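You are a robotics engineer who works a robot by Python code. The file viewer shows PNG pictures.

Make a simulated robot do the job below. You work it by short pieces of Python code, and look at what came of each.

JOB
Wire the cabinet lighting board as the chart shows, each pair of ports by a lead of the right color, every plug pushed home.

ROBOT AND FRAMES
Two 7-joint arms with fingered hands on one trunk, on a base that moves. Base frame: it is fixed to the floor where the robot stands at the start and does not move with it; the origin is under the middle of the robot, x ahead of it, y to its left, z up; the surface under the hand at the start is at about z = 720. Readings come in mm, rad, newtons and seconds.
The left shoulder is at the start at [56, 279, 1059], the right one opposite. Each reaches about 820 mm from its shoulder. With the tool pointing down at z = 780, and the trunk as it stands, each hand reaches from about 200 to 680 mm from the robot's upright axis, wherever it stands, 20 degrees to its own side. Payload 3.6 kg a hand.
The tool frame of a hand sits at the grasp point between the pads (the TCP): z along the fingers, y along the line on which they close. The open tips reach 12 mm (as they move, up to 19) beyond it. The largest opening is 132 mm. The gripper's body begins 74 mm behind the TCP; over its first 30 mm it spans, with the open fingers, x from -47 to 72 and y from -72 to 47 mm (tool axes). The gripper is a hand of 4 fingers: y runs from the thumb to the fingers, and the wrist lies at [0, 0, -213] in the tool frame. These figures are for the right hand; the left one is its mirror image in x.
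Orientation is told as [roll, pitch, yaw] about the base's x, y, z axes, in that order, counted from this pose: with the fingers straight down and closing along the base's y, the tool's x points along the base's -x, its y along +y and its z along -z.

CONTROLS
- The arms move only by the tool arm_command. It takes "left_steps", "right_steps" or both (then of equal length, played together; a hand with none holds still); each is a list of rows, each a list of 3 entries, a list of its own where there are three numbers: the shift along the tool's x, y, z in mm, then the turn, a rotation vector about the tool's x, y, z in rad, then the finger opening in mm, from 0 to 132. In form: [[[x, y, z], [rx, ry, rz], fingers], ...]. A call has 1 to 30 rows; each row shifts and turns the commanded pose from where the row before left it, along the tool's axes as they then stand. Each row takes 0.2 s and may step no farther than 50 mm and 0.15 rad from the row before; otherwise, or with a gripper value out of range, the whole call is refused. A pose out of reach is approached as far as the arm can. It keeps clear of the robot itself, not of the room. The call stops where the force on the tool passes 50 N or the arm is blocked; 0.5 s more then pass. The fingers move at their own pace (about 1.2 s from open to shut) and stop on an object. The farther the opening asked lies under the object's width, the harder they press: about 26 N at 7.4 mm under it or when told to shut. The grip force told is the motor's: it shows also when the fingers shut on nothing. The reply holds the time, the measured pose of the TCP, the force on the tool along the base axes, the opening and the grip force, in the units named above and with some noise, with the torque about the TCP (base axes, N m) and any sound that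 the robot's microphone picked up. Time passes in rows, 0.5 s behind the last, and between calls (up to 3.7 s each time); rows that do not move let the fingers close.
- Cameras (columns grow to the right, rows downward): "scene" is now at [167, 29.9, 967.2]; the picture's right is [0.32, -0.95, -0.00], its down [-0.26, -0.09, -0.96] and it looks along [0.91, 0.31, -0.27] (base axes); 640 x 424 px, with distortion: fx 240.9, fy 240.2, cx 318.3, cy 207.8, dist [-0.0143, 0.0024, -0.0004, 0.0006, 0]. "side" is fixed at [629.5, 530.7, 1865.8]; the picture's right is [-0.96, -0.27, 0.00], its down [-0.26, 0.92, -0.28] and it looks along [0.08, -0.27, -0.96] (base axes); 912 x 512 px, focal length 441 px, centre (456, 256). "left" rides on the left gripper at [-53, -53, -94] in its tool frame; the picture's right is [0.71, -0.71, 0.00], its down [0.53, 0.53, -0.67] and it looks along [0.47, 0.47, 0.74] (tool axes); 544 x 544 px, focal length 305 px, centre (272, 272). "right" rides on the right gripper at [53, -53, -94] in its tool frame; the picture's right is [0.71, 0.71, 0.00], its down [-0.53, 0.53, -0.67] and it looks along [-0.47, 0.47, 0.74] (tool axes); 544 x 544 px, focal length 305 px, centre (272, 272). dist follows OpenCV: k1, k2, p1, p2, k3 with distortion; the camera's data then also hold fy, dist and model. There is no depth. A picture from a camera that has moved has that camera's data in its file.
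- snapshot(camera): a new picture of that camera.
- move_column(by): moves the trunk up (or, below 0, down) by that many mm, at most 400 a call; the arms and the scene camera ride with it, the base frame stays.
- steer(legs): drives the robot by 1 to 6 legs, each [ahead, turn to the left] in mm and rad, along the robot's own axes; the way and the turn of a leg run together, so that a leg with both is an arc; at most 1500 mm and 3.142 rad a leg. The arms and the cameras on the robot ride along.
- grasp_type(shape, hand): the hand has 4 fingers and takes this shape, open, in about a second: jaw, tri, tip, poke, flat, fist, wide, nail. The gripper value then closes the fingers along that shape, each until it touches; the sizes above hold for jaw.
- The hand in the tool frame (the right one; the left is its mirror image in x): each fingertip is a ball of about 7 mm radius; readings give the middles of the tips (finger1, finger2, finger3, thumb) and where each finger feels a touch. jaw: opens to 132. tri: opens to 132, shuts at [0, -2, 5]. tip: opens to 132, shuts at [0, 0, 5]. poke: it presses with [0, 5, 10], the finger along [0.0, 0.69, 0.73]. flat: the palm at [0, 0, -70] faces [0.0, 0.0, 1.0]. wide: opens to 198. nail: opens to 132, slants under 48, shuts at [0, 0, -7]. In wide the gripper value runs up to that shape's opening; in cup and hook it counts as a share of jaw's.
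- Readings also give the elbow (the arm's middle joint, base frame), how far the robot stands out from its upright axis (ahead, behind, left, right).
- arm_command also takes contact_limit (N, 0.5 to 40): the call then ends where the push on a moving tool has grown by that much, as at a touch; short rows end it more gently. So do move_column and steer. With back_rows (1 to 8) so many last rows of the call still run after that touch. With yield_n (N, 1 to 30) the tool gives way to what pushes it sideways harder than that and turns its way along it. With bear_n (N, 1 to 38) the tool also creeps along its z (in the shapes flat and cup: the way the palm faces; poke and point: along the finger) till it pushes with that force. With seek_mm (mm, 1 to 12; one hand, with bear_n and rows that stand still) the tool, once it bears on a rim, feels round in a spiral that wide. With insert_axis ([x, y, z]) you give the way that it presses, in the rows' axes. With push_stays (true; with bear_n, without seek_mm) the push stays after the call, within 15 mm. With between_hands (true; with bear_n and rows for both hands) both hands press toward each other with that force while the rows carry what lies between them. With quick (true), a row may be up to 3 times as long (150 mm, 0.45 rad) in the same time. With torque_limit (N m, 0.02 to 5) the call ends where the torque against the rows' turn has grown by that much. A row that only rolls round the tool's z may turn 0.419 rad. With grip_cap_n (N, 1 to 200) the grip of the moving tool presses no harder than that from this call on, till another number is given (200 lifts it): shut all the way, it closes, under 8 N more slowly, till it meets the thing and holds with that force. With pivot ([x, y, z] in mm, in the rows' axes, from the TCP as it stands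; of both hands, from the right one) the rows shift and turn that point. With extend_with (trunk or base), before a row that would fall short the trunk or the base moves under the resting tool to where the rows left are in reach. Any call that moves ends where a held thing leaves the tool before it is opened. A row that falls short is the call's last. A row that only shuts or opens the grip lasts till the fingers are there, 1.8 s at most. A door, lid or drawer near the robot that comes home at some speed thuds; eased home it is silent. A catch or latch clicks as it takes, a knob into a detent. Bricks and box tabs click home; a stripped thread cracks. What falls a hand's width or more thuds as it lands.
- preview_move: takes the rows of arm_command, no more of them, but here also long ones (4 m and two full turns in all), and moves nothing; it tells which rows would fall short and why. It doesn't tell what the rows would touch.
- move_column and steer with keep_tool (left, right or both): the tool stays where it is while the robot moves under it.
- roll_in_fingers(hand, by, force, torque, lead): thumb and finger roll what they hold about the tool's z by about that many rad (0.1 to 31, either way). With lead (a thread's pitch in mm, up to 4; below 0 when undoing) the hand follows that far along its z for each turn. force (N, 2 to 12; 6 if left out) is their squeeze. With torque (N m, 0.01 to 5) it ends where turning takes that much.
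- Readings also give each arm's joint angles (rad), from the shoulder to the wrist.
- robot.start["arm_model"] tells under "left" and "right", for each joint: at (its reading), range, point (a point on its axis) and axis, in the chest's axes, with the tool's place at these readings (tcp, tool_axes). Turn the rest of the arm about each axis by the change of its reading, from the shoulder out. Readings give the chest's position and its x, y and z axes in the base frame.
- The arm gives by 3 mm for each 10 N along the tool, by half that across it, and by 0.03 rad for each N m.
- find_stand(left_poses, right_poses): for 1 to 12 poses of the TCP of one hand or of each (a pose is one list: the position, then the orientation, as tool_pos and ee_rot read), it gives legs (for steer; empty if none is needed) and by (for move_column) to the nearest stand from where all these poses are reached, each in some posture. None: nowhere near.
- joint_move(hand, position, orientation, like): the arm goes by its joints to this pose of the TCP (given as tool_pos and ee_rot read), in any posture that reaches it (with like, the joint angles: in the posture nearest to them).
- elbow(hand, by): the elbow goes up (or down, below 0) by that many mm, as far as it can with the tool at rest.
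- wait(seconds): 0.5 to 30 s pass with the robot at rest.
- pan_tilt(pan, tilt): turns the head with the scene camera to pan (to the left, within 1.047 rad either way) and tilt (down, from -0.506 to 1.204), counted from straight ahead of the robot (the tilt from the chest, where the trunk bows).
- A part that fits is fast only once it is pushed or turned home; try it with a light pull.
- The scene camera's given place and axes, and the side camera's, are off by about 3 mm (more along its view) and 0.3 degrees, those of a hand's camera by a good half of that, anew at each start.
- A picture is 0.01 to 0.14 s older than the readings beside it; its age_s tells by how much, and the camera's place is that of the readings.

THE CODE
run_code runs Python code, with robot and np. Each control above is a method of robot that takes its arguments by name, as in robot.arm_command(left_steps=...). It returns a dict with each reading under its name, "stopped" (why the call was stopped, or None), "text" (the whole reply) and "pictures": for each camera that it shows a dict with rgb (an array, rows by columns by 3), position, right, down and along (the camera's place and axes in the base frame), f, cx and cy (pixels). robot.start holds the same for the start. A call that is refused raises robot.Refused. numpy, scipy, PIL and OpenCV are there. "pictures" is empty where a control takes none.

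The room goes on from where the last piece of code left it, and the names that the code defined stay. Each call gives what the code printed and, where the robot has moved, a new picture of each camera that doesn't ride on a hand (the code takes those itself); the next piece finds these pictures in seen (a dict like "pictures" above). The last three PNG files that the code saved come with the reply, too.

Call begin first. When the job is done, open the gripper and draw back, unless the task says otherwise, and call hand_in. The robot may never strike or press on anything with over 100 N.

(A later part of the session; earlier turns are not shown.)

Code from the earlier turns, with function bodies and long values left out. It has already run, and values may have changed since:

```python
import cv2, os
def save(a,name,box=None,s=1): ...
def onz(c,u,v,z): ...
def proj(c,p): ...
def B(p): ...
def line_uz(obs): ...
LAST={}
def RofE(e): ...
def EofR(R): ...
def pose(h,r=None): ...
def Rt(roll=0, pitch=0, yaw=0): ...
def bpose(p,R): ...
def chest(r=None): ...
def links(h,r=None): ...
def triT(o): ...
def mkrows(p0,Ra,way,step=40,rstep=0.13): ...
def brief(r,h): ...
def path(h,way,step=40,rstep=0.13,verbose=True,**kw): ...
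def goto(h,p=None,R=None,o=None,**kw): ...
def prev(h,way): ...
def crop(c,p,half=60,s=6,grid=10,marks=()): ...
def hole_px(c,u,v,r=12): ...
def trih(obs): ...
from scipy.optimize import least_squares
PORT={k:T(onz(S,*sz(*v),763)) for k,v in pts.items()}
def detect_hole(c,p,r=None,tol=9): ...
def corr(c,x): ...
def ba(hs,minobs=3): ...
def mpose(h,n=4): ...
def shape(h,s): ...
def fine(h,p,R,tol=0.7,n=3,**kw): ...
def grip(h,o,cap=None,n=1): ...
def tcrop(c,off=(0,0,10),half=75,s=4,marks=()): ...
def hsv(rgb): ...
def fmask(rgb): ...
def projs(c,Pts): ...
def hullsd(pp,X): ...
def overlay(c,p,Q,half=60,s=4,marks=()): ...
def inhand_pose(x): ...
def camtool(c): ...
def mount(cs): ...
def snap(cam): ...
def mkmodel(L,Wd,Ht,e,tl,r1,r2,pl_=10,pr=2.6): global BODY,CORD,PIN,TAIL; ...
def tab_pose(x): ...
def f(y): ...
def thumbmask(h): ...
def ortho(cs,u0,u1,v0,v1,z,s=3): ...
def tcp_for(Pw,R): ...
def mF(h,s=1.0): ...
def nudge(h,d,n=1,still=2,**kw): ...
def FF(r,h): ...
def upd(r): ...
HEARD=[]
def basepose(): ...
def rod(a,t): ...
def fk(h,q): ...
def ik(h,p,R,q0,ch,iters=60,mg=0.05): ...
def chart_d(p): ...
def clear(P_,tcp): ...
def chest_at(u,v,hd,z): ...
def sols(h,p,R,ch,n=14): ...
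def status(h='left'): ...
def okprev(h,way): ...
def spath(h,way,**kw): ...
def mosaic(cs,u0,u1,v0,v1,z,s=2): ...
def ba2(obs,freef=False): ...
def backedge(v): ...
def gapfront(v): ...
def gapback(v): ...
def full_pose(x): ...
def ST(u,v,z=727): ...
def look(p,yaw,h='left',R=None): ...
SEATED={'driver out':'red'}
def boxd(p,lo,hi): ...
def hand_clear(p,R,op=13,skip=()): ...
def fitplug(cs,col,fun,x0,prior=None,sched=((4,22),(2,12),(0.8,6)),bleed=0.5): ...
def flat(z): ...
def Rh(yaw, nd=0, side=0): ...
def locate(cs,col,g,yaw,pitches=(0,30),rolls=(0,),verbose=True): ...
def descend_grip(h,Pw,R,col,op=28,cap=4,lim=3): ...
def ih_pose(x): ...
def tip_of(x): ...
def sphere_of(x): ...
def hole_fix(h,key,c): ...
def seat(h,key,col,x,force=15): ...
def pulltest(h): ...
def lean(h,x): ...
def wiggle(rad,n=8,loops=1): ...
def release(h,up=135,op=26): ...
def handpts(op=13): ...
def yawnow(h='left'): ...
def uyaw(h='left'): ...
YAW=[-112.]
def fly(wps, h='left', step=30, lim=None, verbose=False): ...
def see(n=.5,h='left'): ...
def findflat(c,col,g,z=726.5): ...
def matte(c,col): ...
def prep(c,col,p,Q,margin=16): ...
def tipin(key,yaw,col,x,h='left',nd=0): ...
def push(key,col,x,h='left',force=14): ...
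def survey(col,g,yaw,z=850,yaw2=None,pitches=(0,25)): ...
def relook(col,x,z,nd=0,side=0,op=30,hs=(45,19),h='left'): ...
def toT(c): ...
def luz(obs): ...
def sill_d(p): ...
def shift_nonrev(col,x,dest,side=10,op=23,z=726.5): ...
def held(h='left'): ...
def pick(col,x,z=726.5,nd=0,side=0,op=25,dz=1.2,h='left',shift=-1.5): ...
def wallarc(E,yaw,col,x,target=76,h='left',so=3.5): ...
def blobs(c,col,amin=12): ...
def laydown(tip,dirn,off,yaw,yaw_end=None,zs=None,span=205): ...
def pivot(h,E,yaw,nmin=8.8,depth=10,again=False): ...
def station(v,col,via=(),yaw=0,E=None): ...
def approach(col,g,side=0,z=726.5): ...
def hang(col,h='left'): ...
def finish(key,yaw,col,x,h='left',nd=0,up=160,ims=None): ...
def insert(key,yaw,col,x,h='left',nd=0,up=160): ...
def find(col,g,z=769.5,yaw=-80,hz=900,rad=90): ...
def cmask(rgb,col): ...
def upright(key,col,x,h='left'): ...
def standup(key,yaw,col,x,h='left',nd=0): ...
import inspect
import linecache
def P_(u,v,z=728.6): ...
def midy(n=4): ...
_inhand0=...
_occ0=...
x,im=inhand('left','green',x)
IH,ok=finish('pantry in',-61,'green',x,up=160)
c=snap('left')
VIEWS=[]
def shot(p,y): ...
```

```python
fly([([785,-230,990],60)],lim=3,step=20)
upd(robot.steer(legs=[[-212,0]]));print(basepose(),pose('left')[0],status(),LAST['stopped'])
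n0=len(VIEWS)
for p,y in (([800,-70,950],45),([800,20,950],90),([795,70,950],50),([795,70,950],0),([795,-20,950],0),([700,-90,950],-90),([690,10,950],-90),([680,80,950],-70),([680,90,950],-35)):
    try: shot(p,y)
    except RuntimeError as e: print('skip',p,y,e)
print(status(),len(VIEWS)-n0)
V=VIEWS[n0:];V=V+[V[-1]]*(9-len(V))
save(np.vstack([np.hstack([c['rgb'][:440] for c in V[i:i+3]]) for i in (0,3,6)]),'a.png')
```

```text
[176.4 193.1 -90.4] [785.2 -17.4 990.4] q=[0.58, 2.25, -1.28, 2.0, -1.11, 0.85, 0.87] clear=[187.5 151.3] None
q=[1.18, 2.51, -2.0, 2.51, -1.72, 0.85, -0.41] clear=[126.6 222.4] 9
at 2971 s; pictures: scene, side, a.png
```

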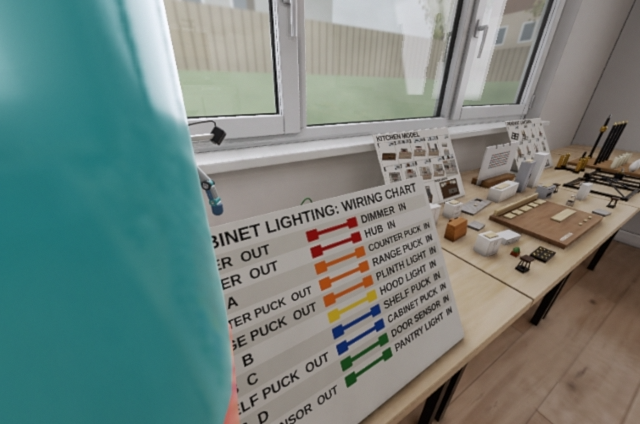

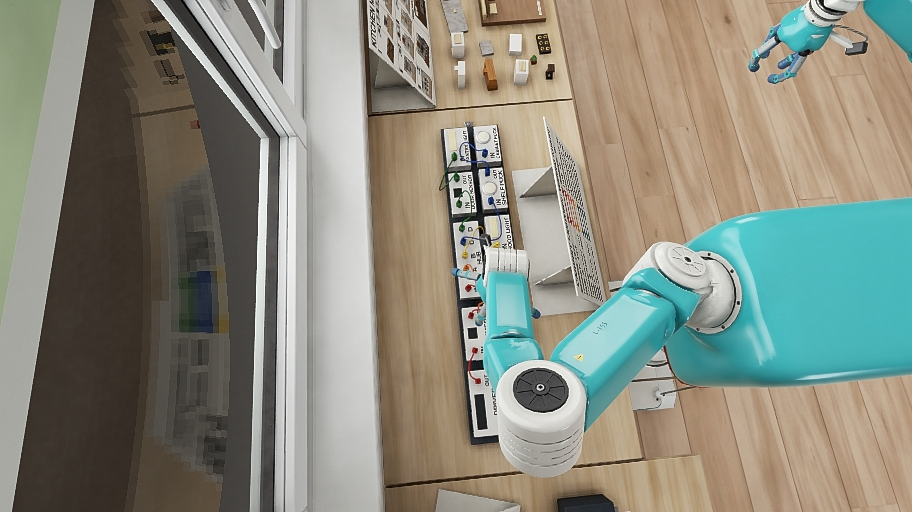

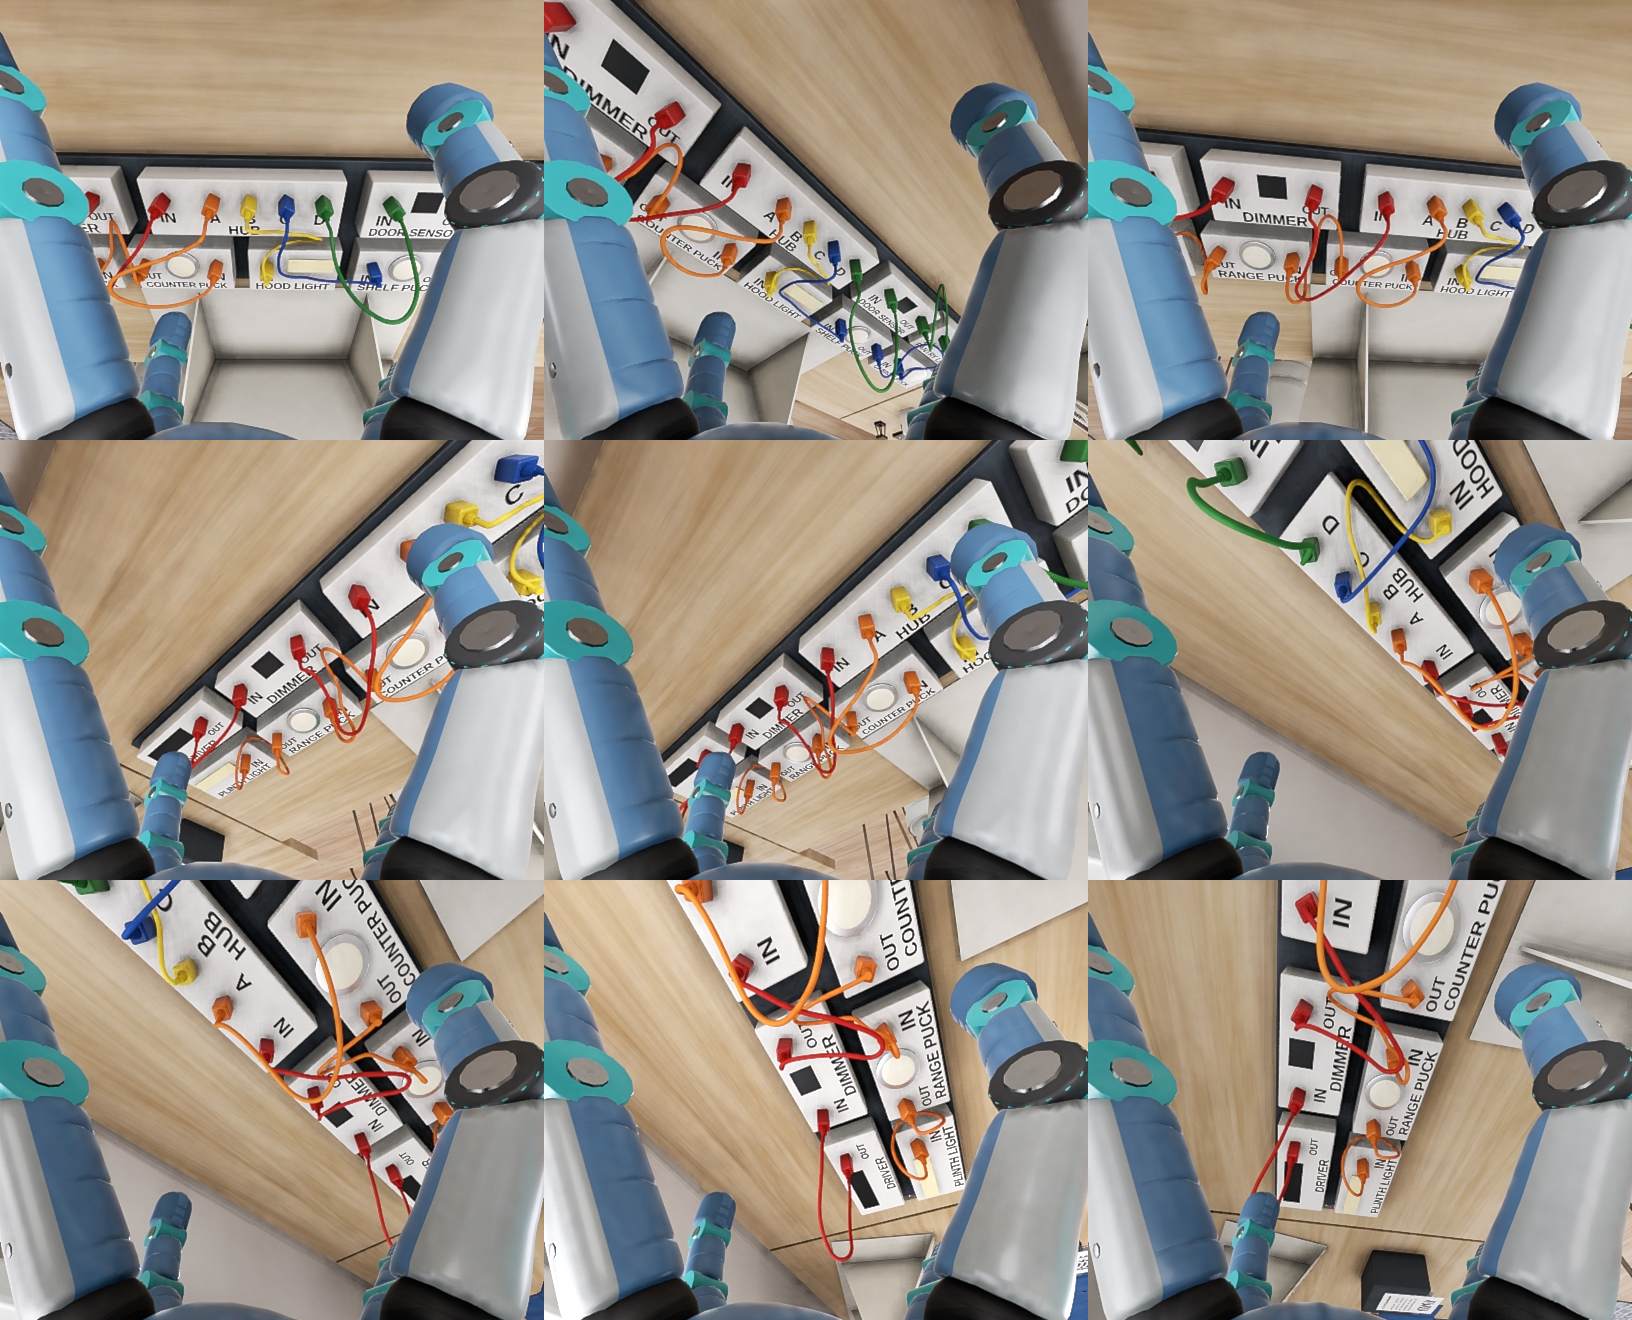

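```python
FM=np.zeros((544,544),np.uint8)
for poly in ([(0,25),(35,80),(62,150),(92,195),(140,390),(150,330),(170,308),(195,315),(190,425),(300,438),(365,440),(375,380),(400,340),(455,225),(405,120),(410,85),(470,78),(500,110),(544,170),(544,544),(0,544)],):
    cv2.fillPoly(FM,[np.array(poly,np.int32)],1)
FM=cv2.dilate(FM,np.ones((5,5)))>0
def vert(x): return full_pose([x[0],x[1],x[2],x[3],90,0])
RES={}
def check(k):
    col=SEATED[k];P0=PORT[k]+[0,0,13];cs=[]
    for c in VIEWS:
        if (P0-np.array(c['position']))@np.array(c['along'])<50 and False: continue
        pp=np.array([proj(c,PORT[k]+[a,b,z]) for a in(-8,8) for b in(-8,8) for z in(0,36)])
        if not np.isfinite(pp).all() or pp.min()<2 or pp.max()>541: continue
        if FM[pp[:,1].astype(int),pp[:,0].astype(int)].any(): continue
        x_,y_=proj(c,P0).astype(int)
        if matte(c,col)[y_-1:y_+2,x_-1:x_+2].mean()<0.6: continue
        d=dict(c);d['occ']=FM;cs.append(d)
    if len(cs)<2: return None
    x,cost=min((fitplug(cs,col,vert,[*P0,a],prior=[5,5,10,200],sched=((1,4),(.7,3))) for a in (10,40,70)),key=lambda f:f[1])
    pv=[fitplug([c],col,vert,x,prior=[1,1,1,5],sched=((.7,3),))[1] for c in cs]
    good=[c for c,p in zip(cs,pv) if p<max(0.05,np.sort(pv)[min(2,len(pv)-1)]+1e-9)]
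    x,cost=fitplug(good,col,vert,x,prior=[5,5,10,200],sched=((.7,3),))
    RES[k]=(x,good);return len(cs),len(good),(x[:3]-P0).round(1),round(cost,3)
for k in PORT: print('%-12s'%k,SEATED[k],check(k))
```

```text
driver out   red (4, 3, array([-0.2,  1.4,  1.6]), np.float64(0.049))
dimmer in    red (5, 5, array([0.4, 1.9, 2.2]), np.float64(0.054))
dimmer out   red (8, 4, array([-0.9,  0.6, -0.1]), np.float64(0.048))
hub in       red (9, 5, array([-1.2,  0.8,  0.5]), np.float64(0.045))
A            orange (7, 6, array([-0.2,  0.2,  1.7]), np.float64(0.059))
B            yellow (7, 5, array([-0.4,  0.8,  2. ]), np.float64(0.063))
C            blue (8, 3, array([-0.2,  0.4, -0.4]), np.float64(0.056))
D            green (6, 3, array([-0.4,  0.8,  1.6]), np.float64(0.041))
door in      green (9, 4, array([ 1.2, -0.1,  0.9]), np.float64(0.042))
door out     green (9, 5, array([ 0.3, -1.2,  0.8]), np.float64(0.058))
pantry in    green (8, 3, array([ 0.7, -0.8,  0.1]), np.float64(0.046))
plinth in    orange (3, 3, array([0.9, 0.5, 1. ]), np.float64(0.102))
range out    orange (5, 3, array([0.5, 1.3, 1.6]), np.float64(0.071))
range in     orange (5, 3, array([-0. ,  0.5,  1.3]), np.float64(0.077))
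counter out  orange (7, 3, array([0.5, 1. , 1.3]), np.float64(0.06))
counter in   orange (6, 4, array([0.1, 0.5, 0.9]), np.float64(0.074))
hood in      yellow (6, 3, array([ 0.4,  0.4, -0.8]), np.float64(0.045))
shelf in     blue (8, 3, array([ 0. ,  0.6, -0.2]), np.float64(0.047))
shelf out    blue (6, 3, array([ 0.2, -0.5,  0.4]), np.float64(0.053))
cab in       blue (6, 3, array([-0.7, -0.3, -1.8]), np.float64(0.058))
at 2971 s; pictures: none, as the robot has not moved
```

```python
fly([([720,-40,965],-20),([800,-110,950],40)],lim=3,step=20);print(status())
n0=len(VIEWS)
for p,y in (([800,-110,870],45),([822,-110,800],45),([822,-30,795],45),([822,45,795],45),([826,75,800],18)):
    try: shot(p,y);print(status())
    except RuntimeError as e: print('skip',p,y,e)
V=VIEWS[n0+1:];V=V+[V[-1]]*(4-len(V))
save(np.vstack([np.hstack([c['rgb'][200:450,110:470][::-1,::-1] for c in V[i:i+2]]) for i in (0,2)]).copy(),'a.png',s=2.2)
```

```text
q=[1.23, 1.91, -1.77, 1.7, -1.28, 1.02, 0.63] clear=[196.1 114.1]
q=[1.22, 1.76, -2.0, 1.62, -1.24, 0.76, 0.69] clear=[194.6  85.9]
[822, -110, 800] 45 {'outer': {'plugs': 23.7}, 'cam': {'wall': -0.8}}
q=[1.03, 1.58, -1.99, 1.4, -1.08, 0.62, 0.55] clear=[186.  64.]
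[822, -30, 795] 45 {'outer': {'plugs': 18.8}, 'cam': {'wall': -0.1}}
q=[0.94, 1.73, -2.03, 1.59, -1.14, 0.47, 0.54] clear=[187.6  63.1]
[822, 45, 795] 45 {'outer': {'plugs': 17.7}, 'cam': {'wall': -0.1}}
q=[0.82, 1.84, -2.06, 1.72, -1.1, 0.32, 0.42] clear=[188.8  63.8]
[826, 75, 800] 18 {'outer': {'plugs': 2.5}, 'cam': {'wall': 4.4}}
q=[0.72, 1.88, -2.03, 1.74, -1.04, 0.29, -0.16] clear=[187.6  58.8]
at 3000 s; pictures: scene, side, a.png
```

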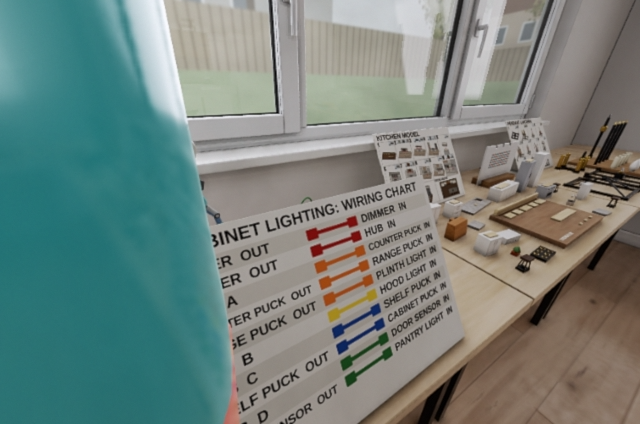

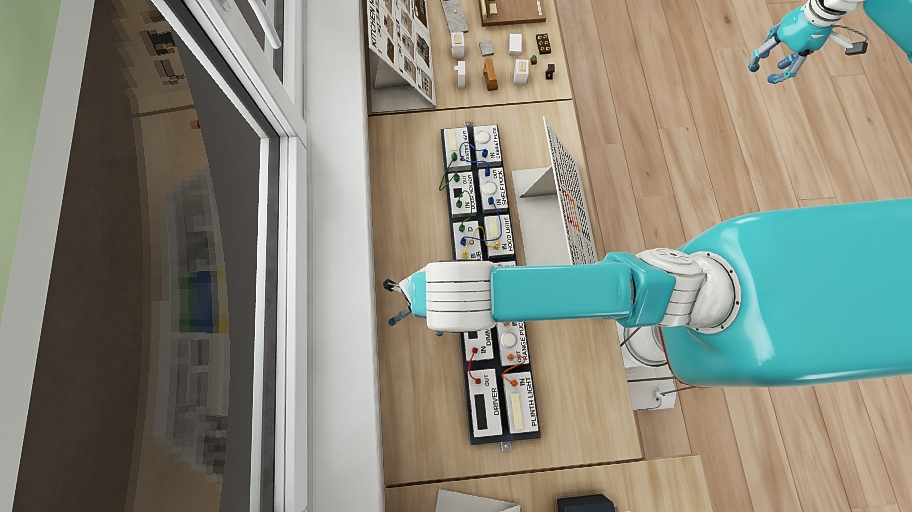

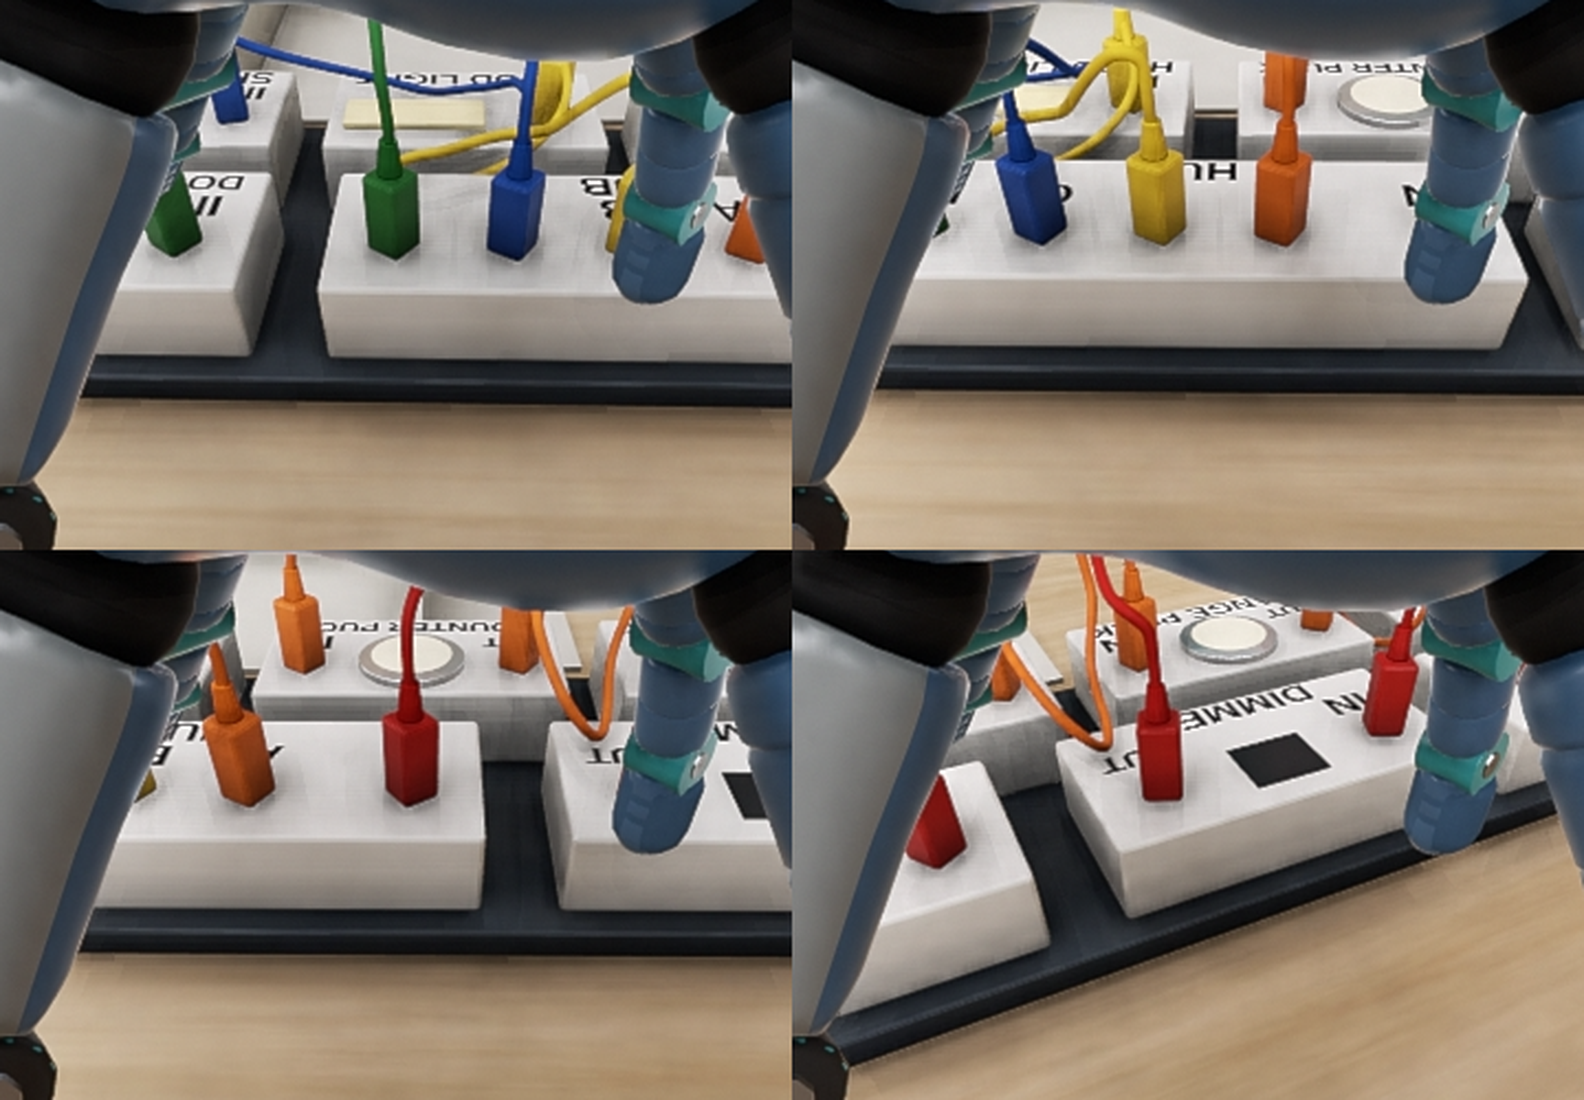

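```python
fly([([821,70,830],18),([812,60,890],18),([795,20,965],18)],lim=2.5,step=10);print(status())
obs=[]
for k in PORT:
    col=SEATED[k];P0=PORT[k]+[0,0,13];roll=RES[k][0][3]
    for i,c in enumerate(VIEWS):
        pp=np.array([proj(c,PORT[k]+[a,b,z]) for a in(-8,8) for b in(-8,8) for z in(0,36)])
        if not np.isfinite(pp).all() or pp.min()<2 or pp.max()>541: continue
        if FM[pp[:,1].astype(int),pp[:,0].astype(int)].any(): continue
        x_,y_=proj(c,P0).astype(int)
        if matte(c,col)[y_-1:y_+2,x_-1:x_+2].mean()<0.6: continue
        d=dict(c);d['occ']=FM
        x,cost=fitplug([d],col,vert,[*P0,roll],prior=[6,6,6,15],sched=((1,4),(.7,3)))
        if cost<0.09: obs.append((k,i,proj(c,x[:3]),cost))
K=list(PORT);nv=len(VIEWS)
def f(z):
    dp=z[:60].reshape(20,3);dc=z[60:].reshape(nv,3);out=[]
    for k,i,px,co in obs: out+=list((proj(VIEWS[i],PORT[k]+[0,0,13]+dp[K.index(k)]-dc[i])-px)/(0.25+6*co))
    return np.concatenate([out,(dp/[0.5,0.5,3]).ravel(),dc.ravel()/1.0])
s=least_squares(f,np.zeros(60+3*nv),loss='soft_l1');dp=s.x[:60].reshape(20,3)
cov=np.linalg.inv(s.jac.T@s.jac);sd=np.sqrt(np.diag(cov))[:60].reshape(20,3)
for j,k in enumerate(K): print('%-12s %-7s n=%d dz=%+.1f +-%.1f'%(k,SEATED[k],sum(o[0]==k for o in obs),dp[j,2],sd[j,2]))
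print('median',np.median(dp[:,2]))
```

```text
q=[0.89, 2.28, -1.66, 2.02, -1.24, 0.82, 0.1] clear=[190.7 125.9]
driver out   red     n=4 dz=+1.4 +-0.7
dimmer in    red     n=5 dz=+1.8 +-0.7
dimmer out   red     n=7 dz=+1.2 +-0.6
hub in       red     n=6 dz=+1.4 +-0.7
A            orange  n=9 dz=+1.0 +-0.4
B            yellow  n=8 dz=+1.1 +-0.4
C            blue    n=6 dz=+0.8 +-0.5
D            green   n=6 dz=+0.6 +-0.4
door in      green   n=10 dz=+1.2 +-0.4
door out     green   n=8 dz=+0.6 +-0.5
pantry in    green   n=8 dz=+0.6 +-0.6
plinth in    orange  n=2 dz=+0.5 +-0.8
range out    orange  n=5 dz=+1.6 +-0.7
range in     orange  n=3 dz=+1.0 +-0.8
counter out  orange  n=4 dz=+1.3 +-0.9
counter in   orange  n=5 dz=+1.0 +-0.5
hood in      yellow  n=6 dz=+0.3 +-0.5
shelf in     blue    n=8 dz=+0.7 +-0.5
shelf out    blue    n=4 dz=+0.4 +-0.6
cab in       blue    n=4 dz=-0.7 +-0.8
median 0.9777019829032578
at 3007 s; pictures: scene, side
```

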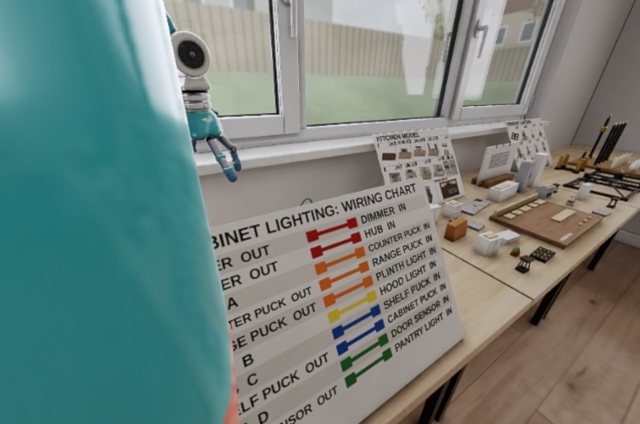

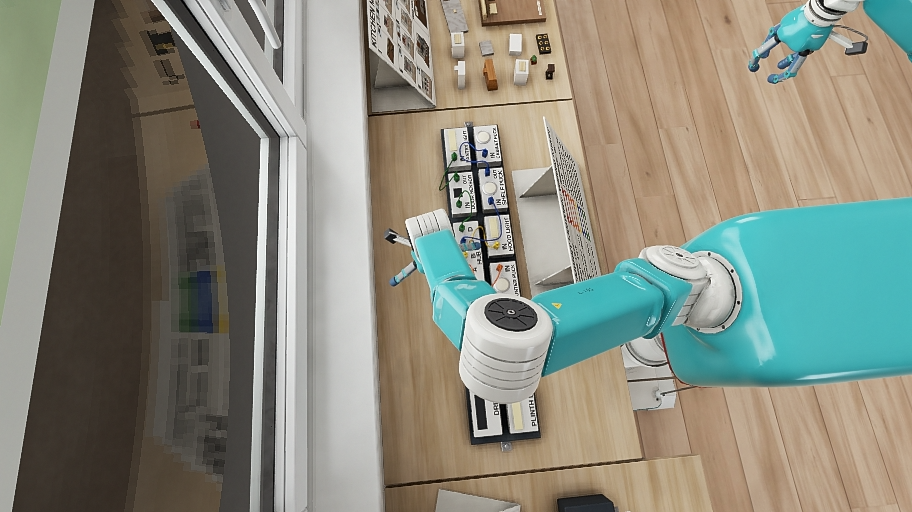

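```python
fly([([780,-90,1010],0)],lim=3,step=20)
upd(robot.move_column(by=110));print(pose('left')[0],status(),LAST['stopped'])
q=pose('left')[0]
fly([([600,-230,q[2]+30],0),([400,-270,q[2]+40],0)],lim=4,step=25);print(pose('left')[0],status())
grip('left',132);upd(robot.wait(seconds=2))
sd_=snap('side');s0=robot.start['pictures']['side']['rgb']
save(np.hstack([s0[0:512,340:640],sd_['rgb'][0:512,340:640]]),'a.png',s=2.2)
save(robot.start['pictures']['scene']['rgb'],'b.png',s=1.8)
print(LAST['left_opening'],LAST['right_opening'],[h for h in HEARD if 'snap' not in str(h[1])],sum('snap' in str(h[1]) for h in HEARD))
```

```text
[ 779.5  -89.7 1119.3] q=[0.51, 2.08, -0.98, 1.83, -1.15, 1.08, -0.06] clear=[291.4 177.1] None
[ 399.9 -269.6 1163.1] q=[1.25, 0.95, -0.95, 1.76, -1.6, 1.76, 1.05] clear=[248.7 305.5]
130.5 39.8 [] 19
at 3035 s; pictures: scene, side, a.png, b.png
```

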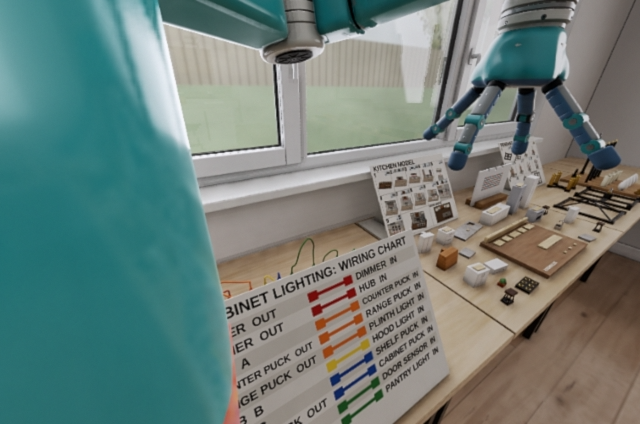

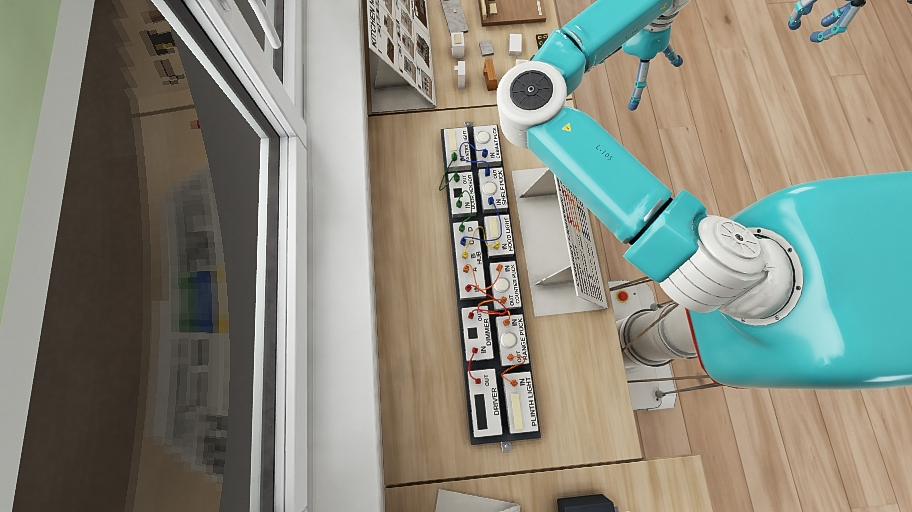

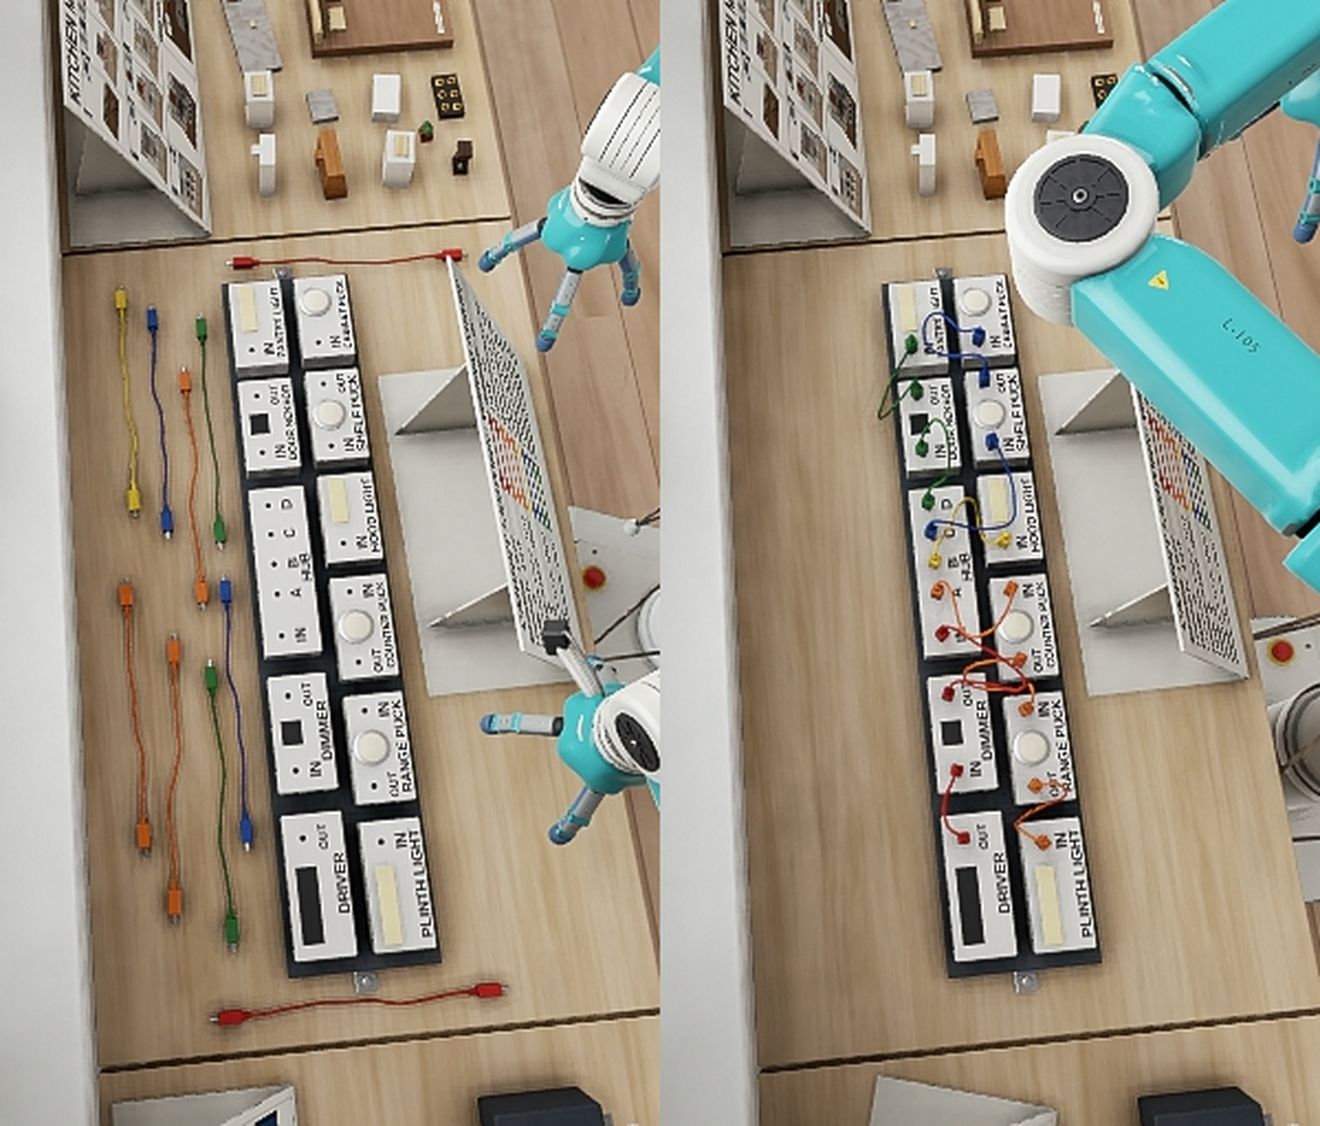

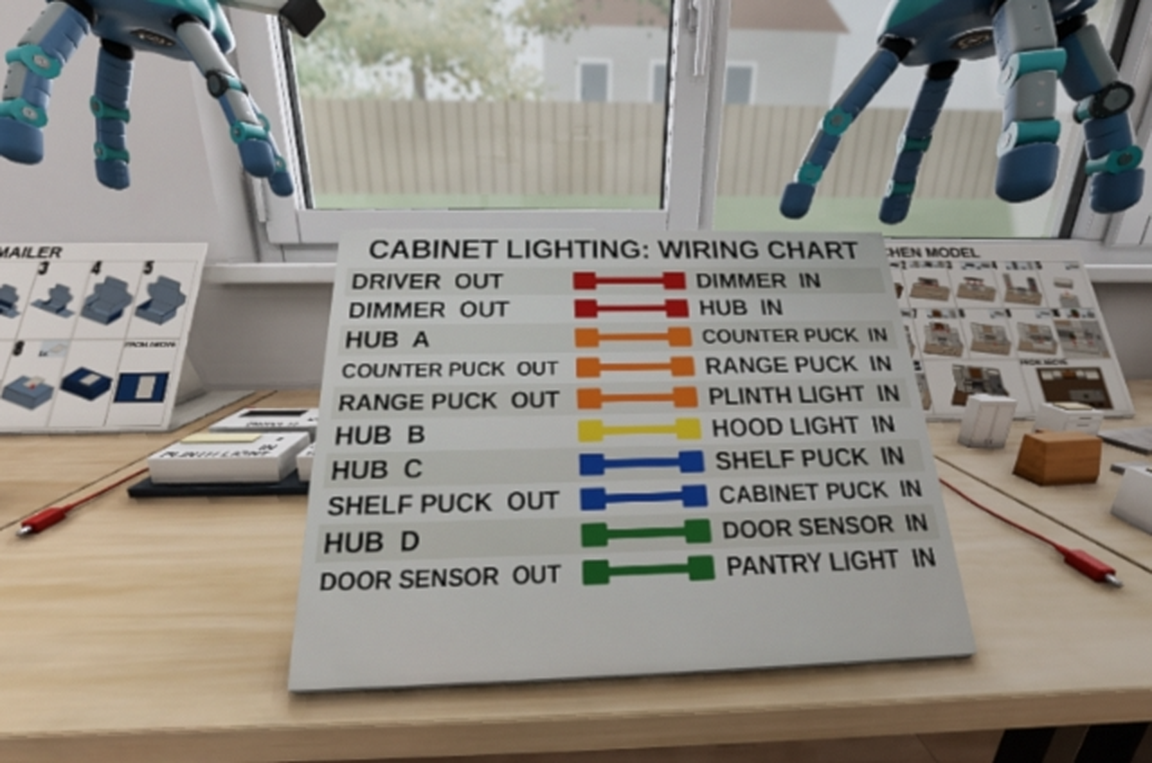

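```python
print([(round(h[0]),h[1]) for h in HEARD])
save(np.vstack([s0[440:512,370:660],sd_['rgb'][440:512,370:660]]),'a.png',s=4.5)
fly([([600,-150,1165],0),([700,0,1130],-45)],lim=3,step=25);print(status())
c=see();save(c['rgb'],'b.png',s=1.6)
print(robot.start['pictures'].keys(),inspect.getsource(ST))
```

```text
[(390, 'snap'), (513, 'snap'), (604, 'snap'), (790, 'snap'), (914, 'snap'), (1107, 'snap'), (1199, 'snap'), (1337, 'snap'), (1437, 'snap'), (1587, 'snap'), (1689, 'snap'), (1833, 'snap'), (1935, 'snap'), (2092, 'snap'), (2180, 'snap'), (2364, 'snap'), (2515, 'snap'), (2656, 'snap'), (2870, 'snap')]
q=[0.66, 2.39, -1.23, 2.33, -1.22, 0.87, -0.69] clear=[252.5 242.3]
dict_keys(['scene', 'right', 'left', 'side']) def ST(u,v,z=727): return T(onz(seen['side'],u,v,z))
at 3052 s; pictures: scene, side, a.png, b.png
```

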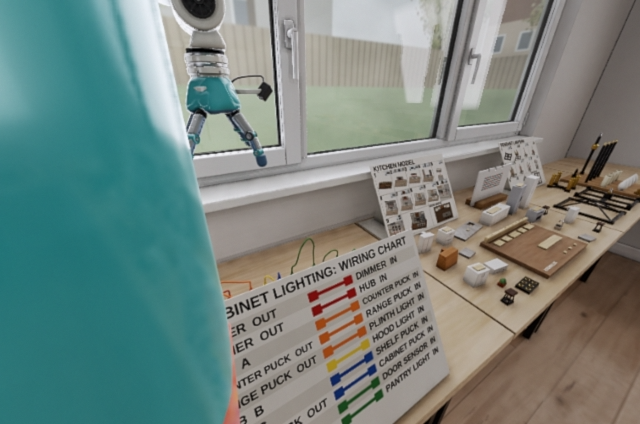

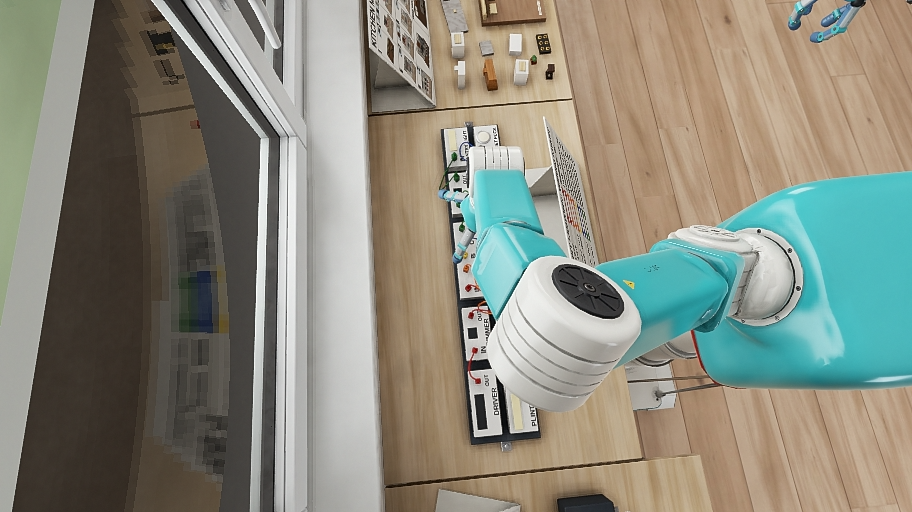

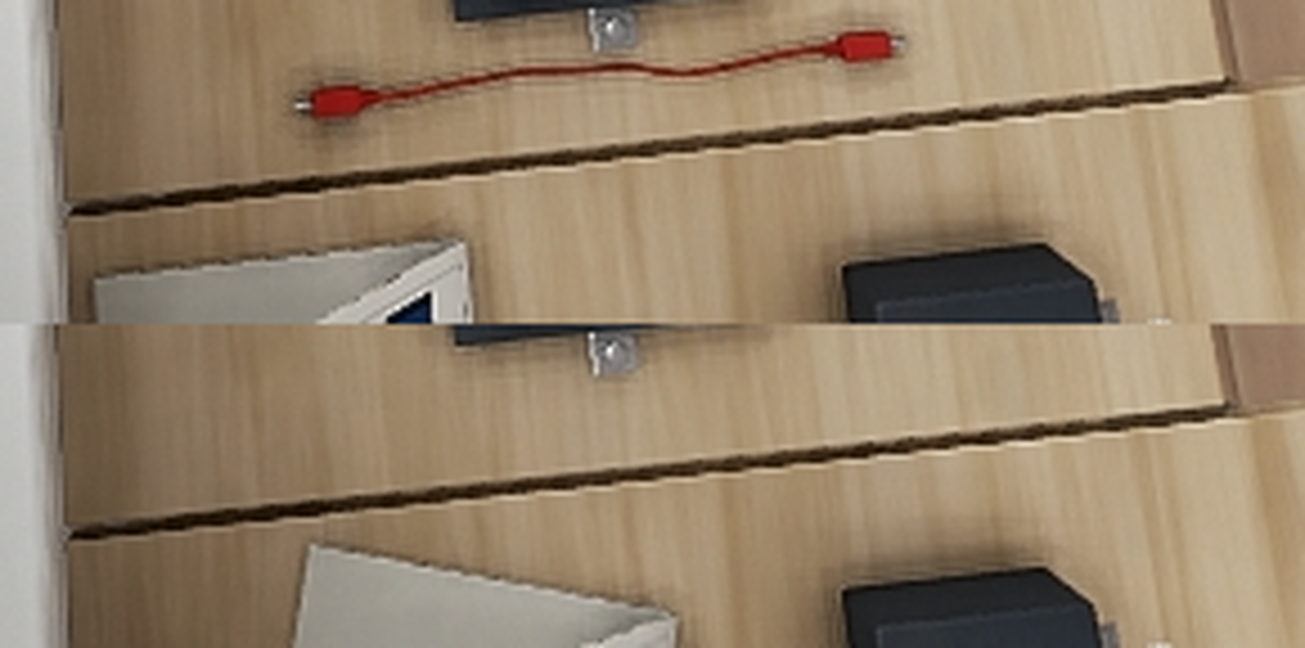

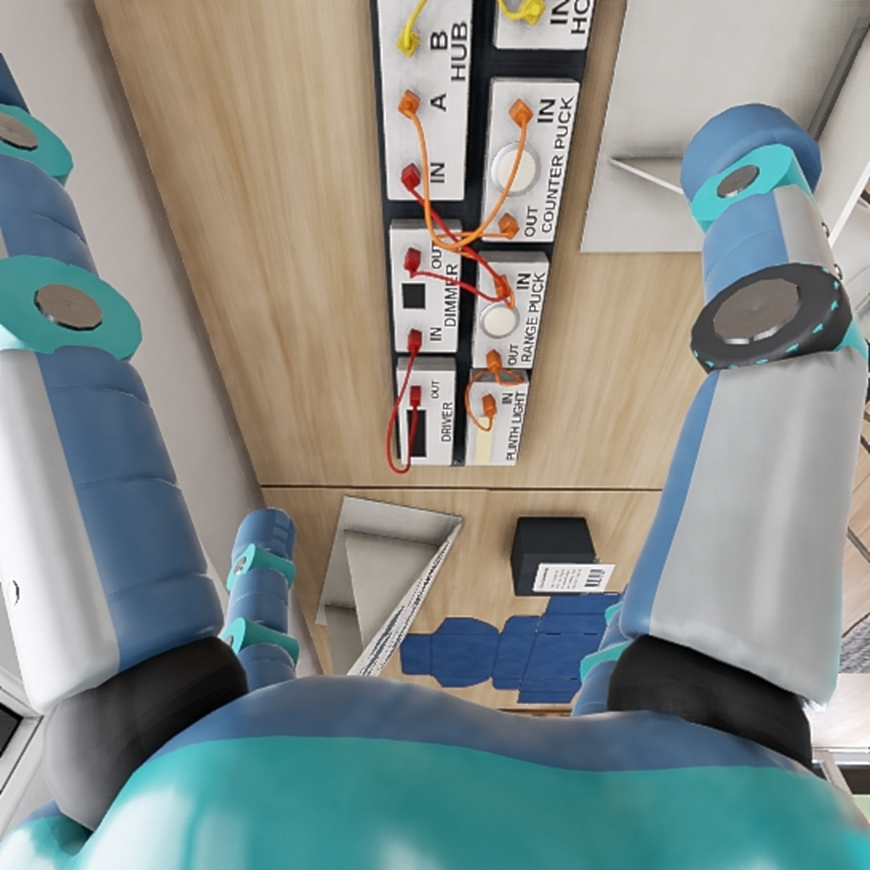

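```python
old=[ST(391.1,502.4,722),ST(473.3,493.3,722)];new=[ST(439.6,489.1,722),ST(520,504.2,722)]
print('old',old,'new',new)
for o in (old,new): d=o[0]-o[1];print(np.linalg.norm(d),np.degrees(np.arctan2(d[1],d[0])))
for nm,px in (('near back',(345,495)),('near front',(463,517)),('far back',(317,622)),('box',(517,518)),('box2',(585,518)),('blank',(402,640))): print(nm,onz(c,px[0]/1.6,px[1]/1.6,722))
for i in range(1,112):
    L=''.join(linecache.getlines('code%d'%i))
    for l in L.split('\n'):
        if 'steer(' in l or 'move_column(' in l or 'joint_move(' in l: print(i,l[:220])
print(LAST['text'][-420:])
```

```text
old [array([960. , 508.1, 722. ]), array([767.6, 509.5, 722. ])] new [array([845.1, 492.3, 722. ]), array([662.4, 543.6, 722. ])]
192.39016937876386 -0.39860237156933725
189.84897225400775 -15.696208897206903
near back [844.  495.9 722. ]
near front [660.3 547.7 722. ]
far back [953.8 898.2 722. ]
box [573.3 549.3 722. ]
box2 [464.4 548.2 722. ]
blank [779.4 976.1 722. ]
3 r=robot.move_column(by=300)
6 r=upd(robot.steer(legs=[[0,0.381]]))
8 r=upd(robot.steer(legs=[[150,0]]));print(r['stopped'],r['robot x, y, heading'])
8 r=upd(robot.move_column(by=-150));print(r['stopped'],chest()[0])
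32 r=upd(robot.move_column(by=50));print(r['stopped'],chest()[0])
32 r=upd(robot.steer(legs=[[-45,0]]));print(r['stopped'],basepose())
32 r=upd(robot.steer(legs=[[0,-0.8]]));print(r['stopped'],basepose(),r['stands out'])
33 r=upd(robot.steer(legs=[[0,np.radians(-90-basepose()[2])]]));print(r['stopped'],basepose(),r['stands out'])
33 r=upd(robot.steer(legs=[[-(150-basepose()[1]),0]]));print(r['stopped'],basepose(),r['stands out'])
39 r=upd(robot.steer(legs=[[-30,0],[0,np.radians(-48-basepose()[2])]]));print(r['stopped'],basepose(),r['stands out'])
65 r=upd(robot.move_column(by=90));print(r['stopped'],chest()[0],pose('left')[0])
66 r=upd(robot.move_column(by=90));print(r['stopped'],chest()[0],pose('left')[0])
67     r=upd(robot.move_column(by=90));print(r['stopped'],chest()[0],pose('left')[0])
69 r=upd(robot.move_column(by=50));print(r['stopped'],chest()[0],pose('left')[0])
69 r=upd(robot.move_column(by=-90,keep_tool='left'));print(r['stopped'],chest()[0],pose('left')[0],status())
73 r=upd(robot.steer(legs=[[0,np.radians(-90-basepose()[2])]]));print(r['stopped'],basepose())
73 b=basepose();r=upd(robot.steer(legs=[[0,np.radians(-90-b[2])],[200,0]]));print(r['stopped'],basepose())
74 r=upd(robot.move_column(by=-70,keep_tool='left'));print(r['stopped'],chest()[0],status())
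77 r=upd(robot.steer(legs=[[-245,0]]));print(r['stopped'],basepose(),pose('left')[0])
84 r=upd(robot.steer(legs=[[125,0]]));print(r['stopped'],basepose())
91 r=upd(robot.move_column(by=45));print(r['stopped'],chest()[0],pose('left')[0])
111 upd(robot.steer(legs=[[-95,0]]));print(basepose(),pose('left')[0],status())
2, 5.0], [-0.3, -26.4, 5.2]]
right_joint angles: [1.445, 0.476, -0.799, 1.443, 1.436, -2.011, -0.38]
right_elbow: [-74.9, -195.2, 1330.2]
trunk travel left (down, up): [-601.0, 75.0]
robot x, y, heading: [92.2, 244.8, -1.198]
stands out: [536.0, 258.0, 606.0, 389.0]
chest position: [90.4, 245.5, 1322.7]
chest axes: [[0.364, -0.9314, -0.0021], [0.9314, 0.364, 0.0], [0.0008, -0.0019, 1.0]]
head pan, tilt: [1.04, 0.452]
at 3052 s; pictures: none, as the robot has not moved
```

```python
fly([([600,-120,1150],-60)],lim=3,step=25);print(status())
for legs in ([[140,0]],[[0,np.radians(20)]],[[-205,0]],[[0,np.radians(55)]]):
    r=upd(robot.steer(legs=legs));print(r['stopped'],basepose(),pose('left')[0],r['stands out'])
    if r['stopped']: break
YAW[0]=yawnow('left');print(YAW,status())
```

```text
q=[0.76, 1.83, -0.78, 2.23, -1.37, 1.38, -0.38] clear=[225.2 182.8]
None [175.9  55.3 -90.5] [ 599.6 -261.5 1150.9] [535.0, 252.0, 656.0, 389.0]
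None [159.1  53.7 -70.9] [ 665.7 -102.6 1150.3] [536.0, 254.0, 656.0, 389.0]
None [ 94.9 245.9 -71.1] [ 602.9   87.9 1150.3] [538.0, 250.0, 656.0, 389.0]
None [ 83.7 205.2 -16.2] [ 507.6  531.3 1150.3] [537.0, 260.0, 656.0, 388.0]
[np.float64(14.239045313728777)] q=[0.76, 1.83, -0.78, 2.22, -1.37, 1.38, -0.38] clear=[438.8 450.6]
at 3069 s; pictures: scene, side
```

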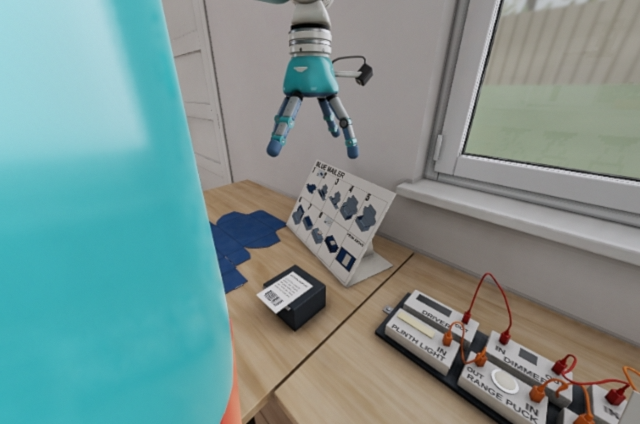

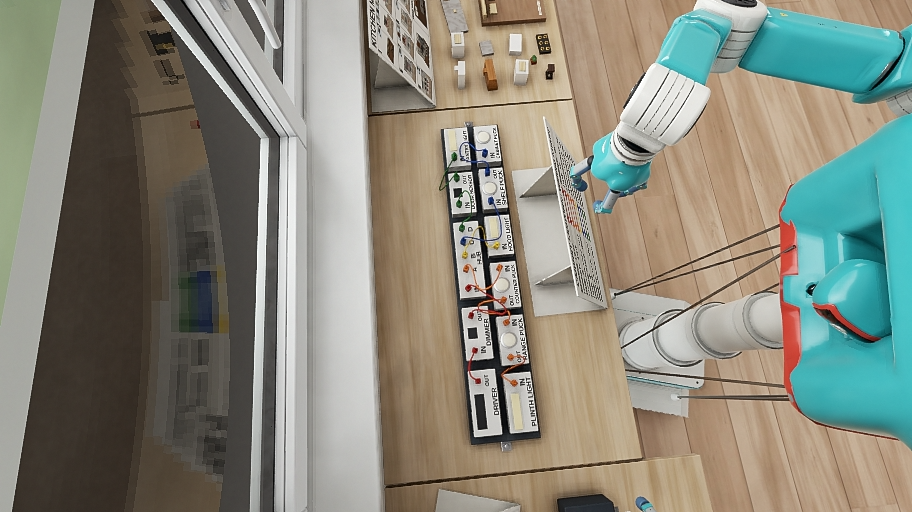

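```python
sc=snap('scene');save(sc['rgb'][130:350,190:440],'a.png',s=4.5)
for nm,px in (('near front',(347,287)),('far front',(287,226)),('near back',(392,265))): print(nm,onz(sc,*px,722))
P=robot.start['pictures'];save(np.hstack([P['left']['rgb'],cv2.resize(P['scene']['rgb'][100:330,0:230],(544,544),interpolation=cv2.INTER_CUBIC)]),'b.png',s=1.2)
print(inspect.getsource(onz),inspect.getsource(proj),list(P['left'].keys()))
```

```text
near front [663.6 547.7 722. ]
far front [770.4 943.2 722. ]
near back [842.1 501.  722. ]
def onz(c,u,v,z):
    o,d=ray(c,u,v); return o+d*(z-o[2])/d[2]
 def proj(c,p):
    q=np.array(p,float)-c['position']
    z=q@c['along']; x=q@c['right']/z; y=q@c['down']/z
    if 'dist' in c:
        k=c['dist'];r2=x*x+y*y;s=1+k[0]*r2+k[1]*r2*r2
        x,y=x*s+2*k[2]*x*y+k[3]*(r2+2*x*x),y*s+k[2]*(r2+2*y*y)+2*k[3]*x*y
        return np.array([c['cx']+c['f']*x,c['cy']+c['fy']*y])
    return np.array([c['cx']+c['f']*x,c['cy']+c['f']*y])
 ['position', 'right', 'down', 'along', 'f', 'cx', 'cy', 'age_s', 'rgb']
at 3069 s; pictures: a.png, b.png
```

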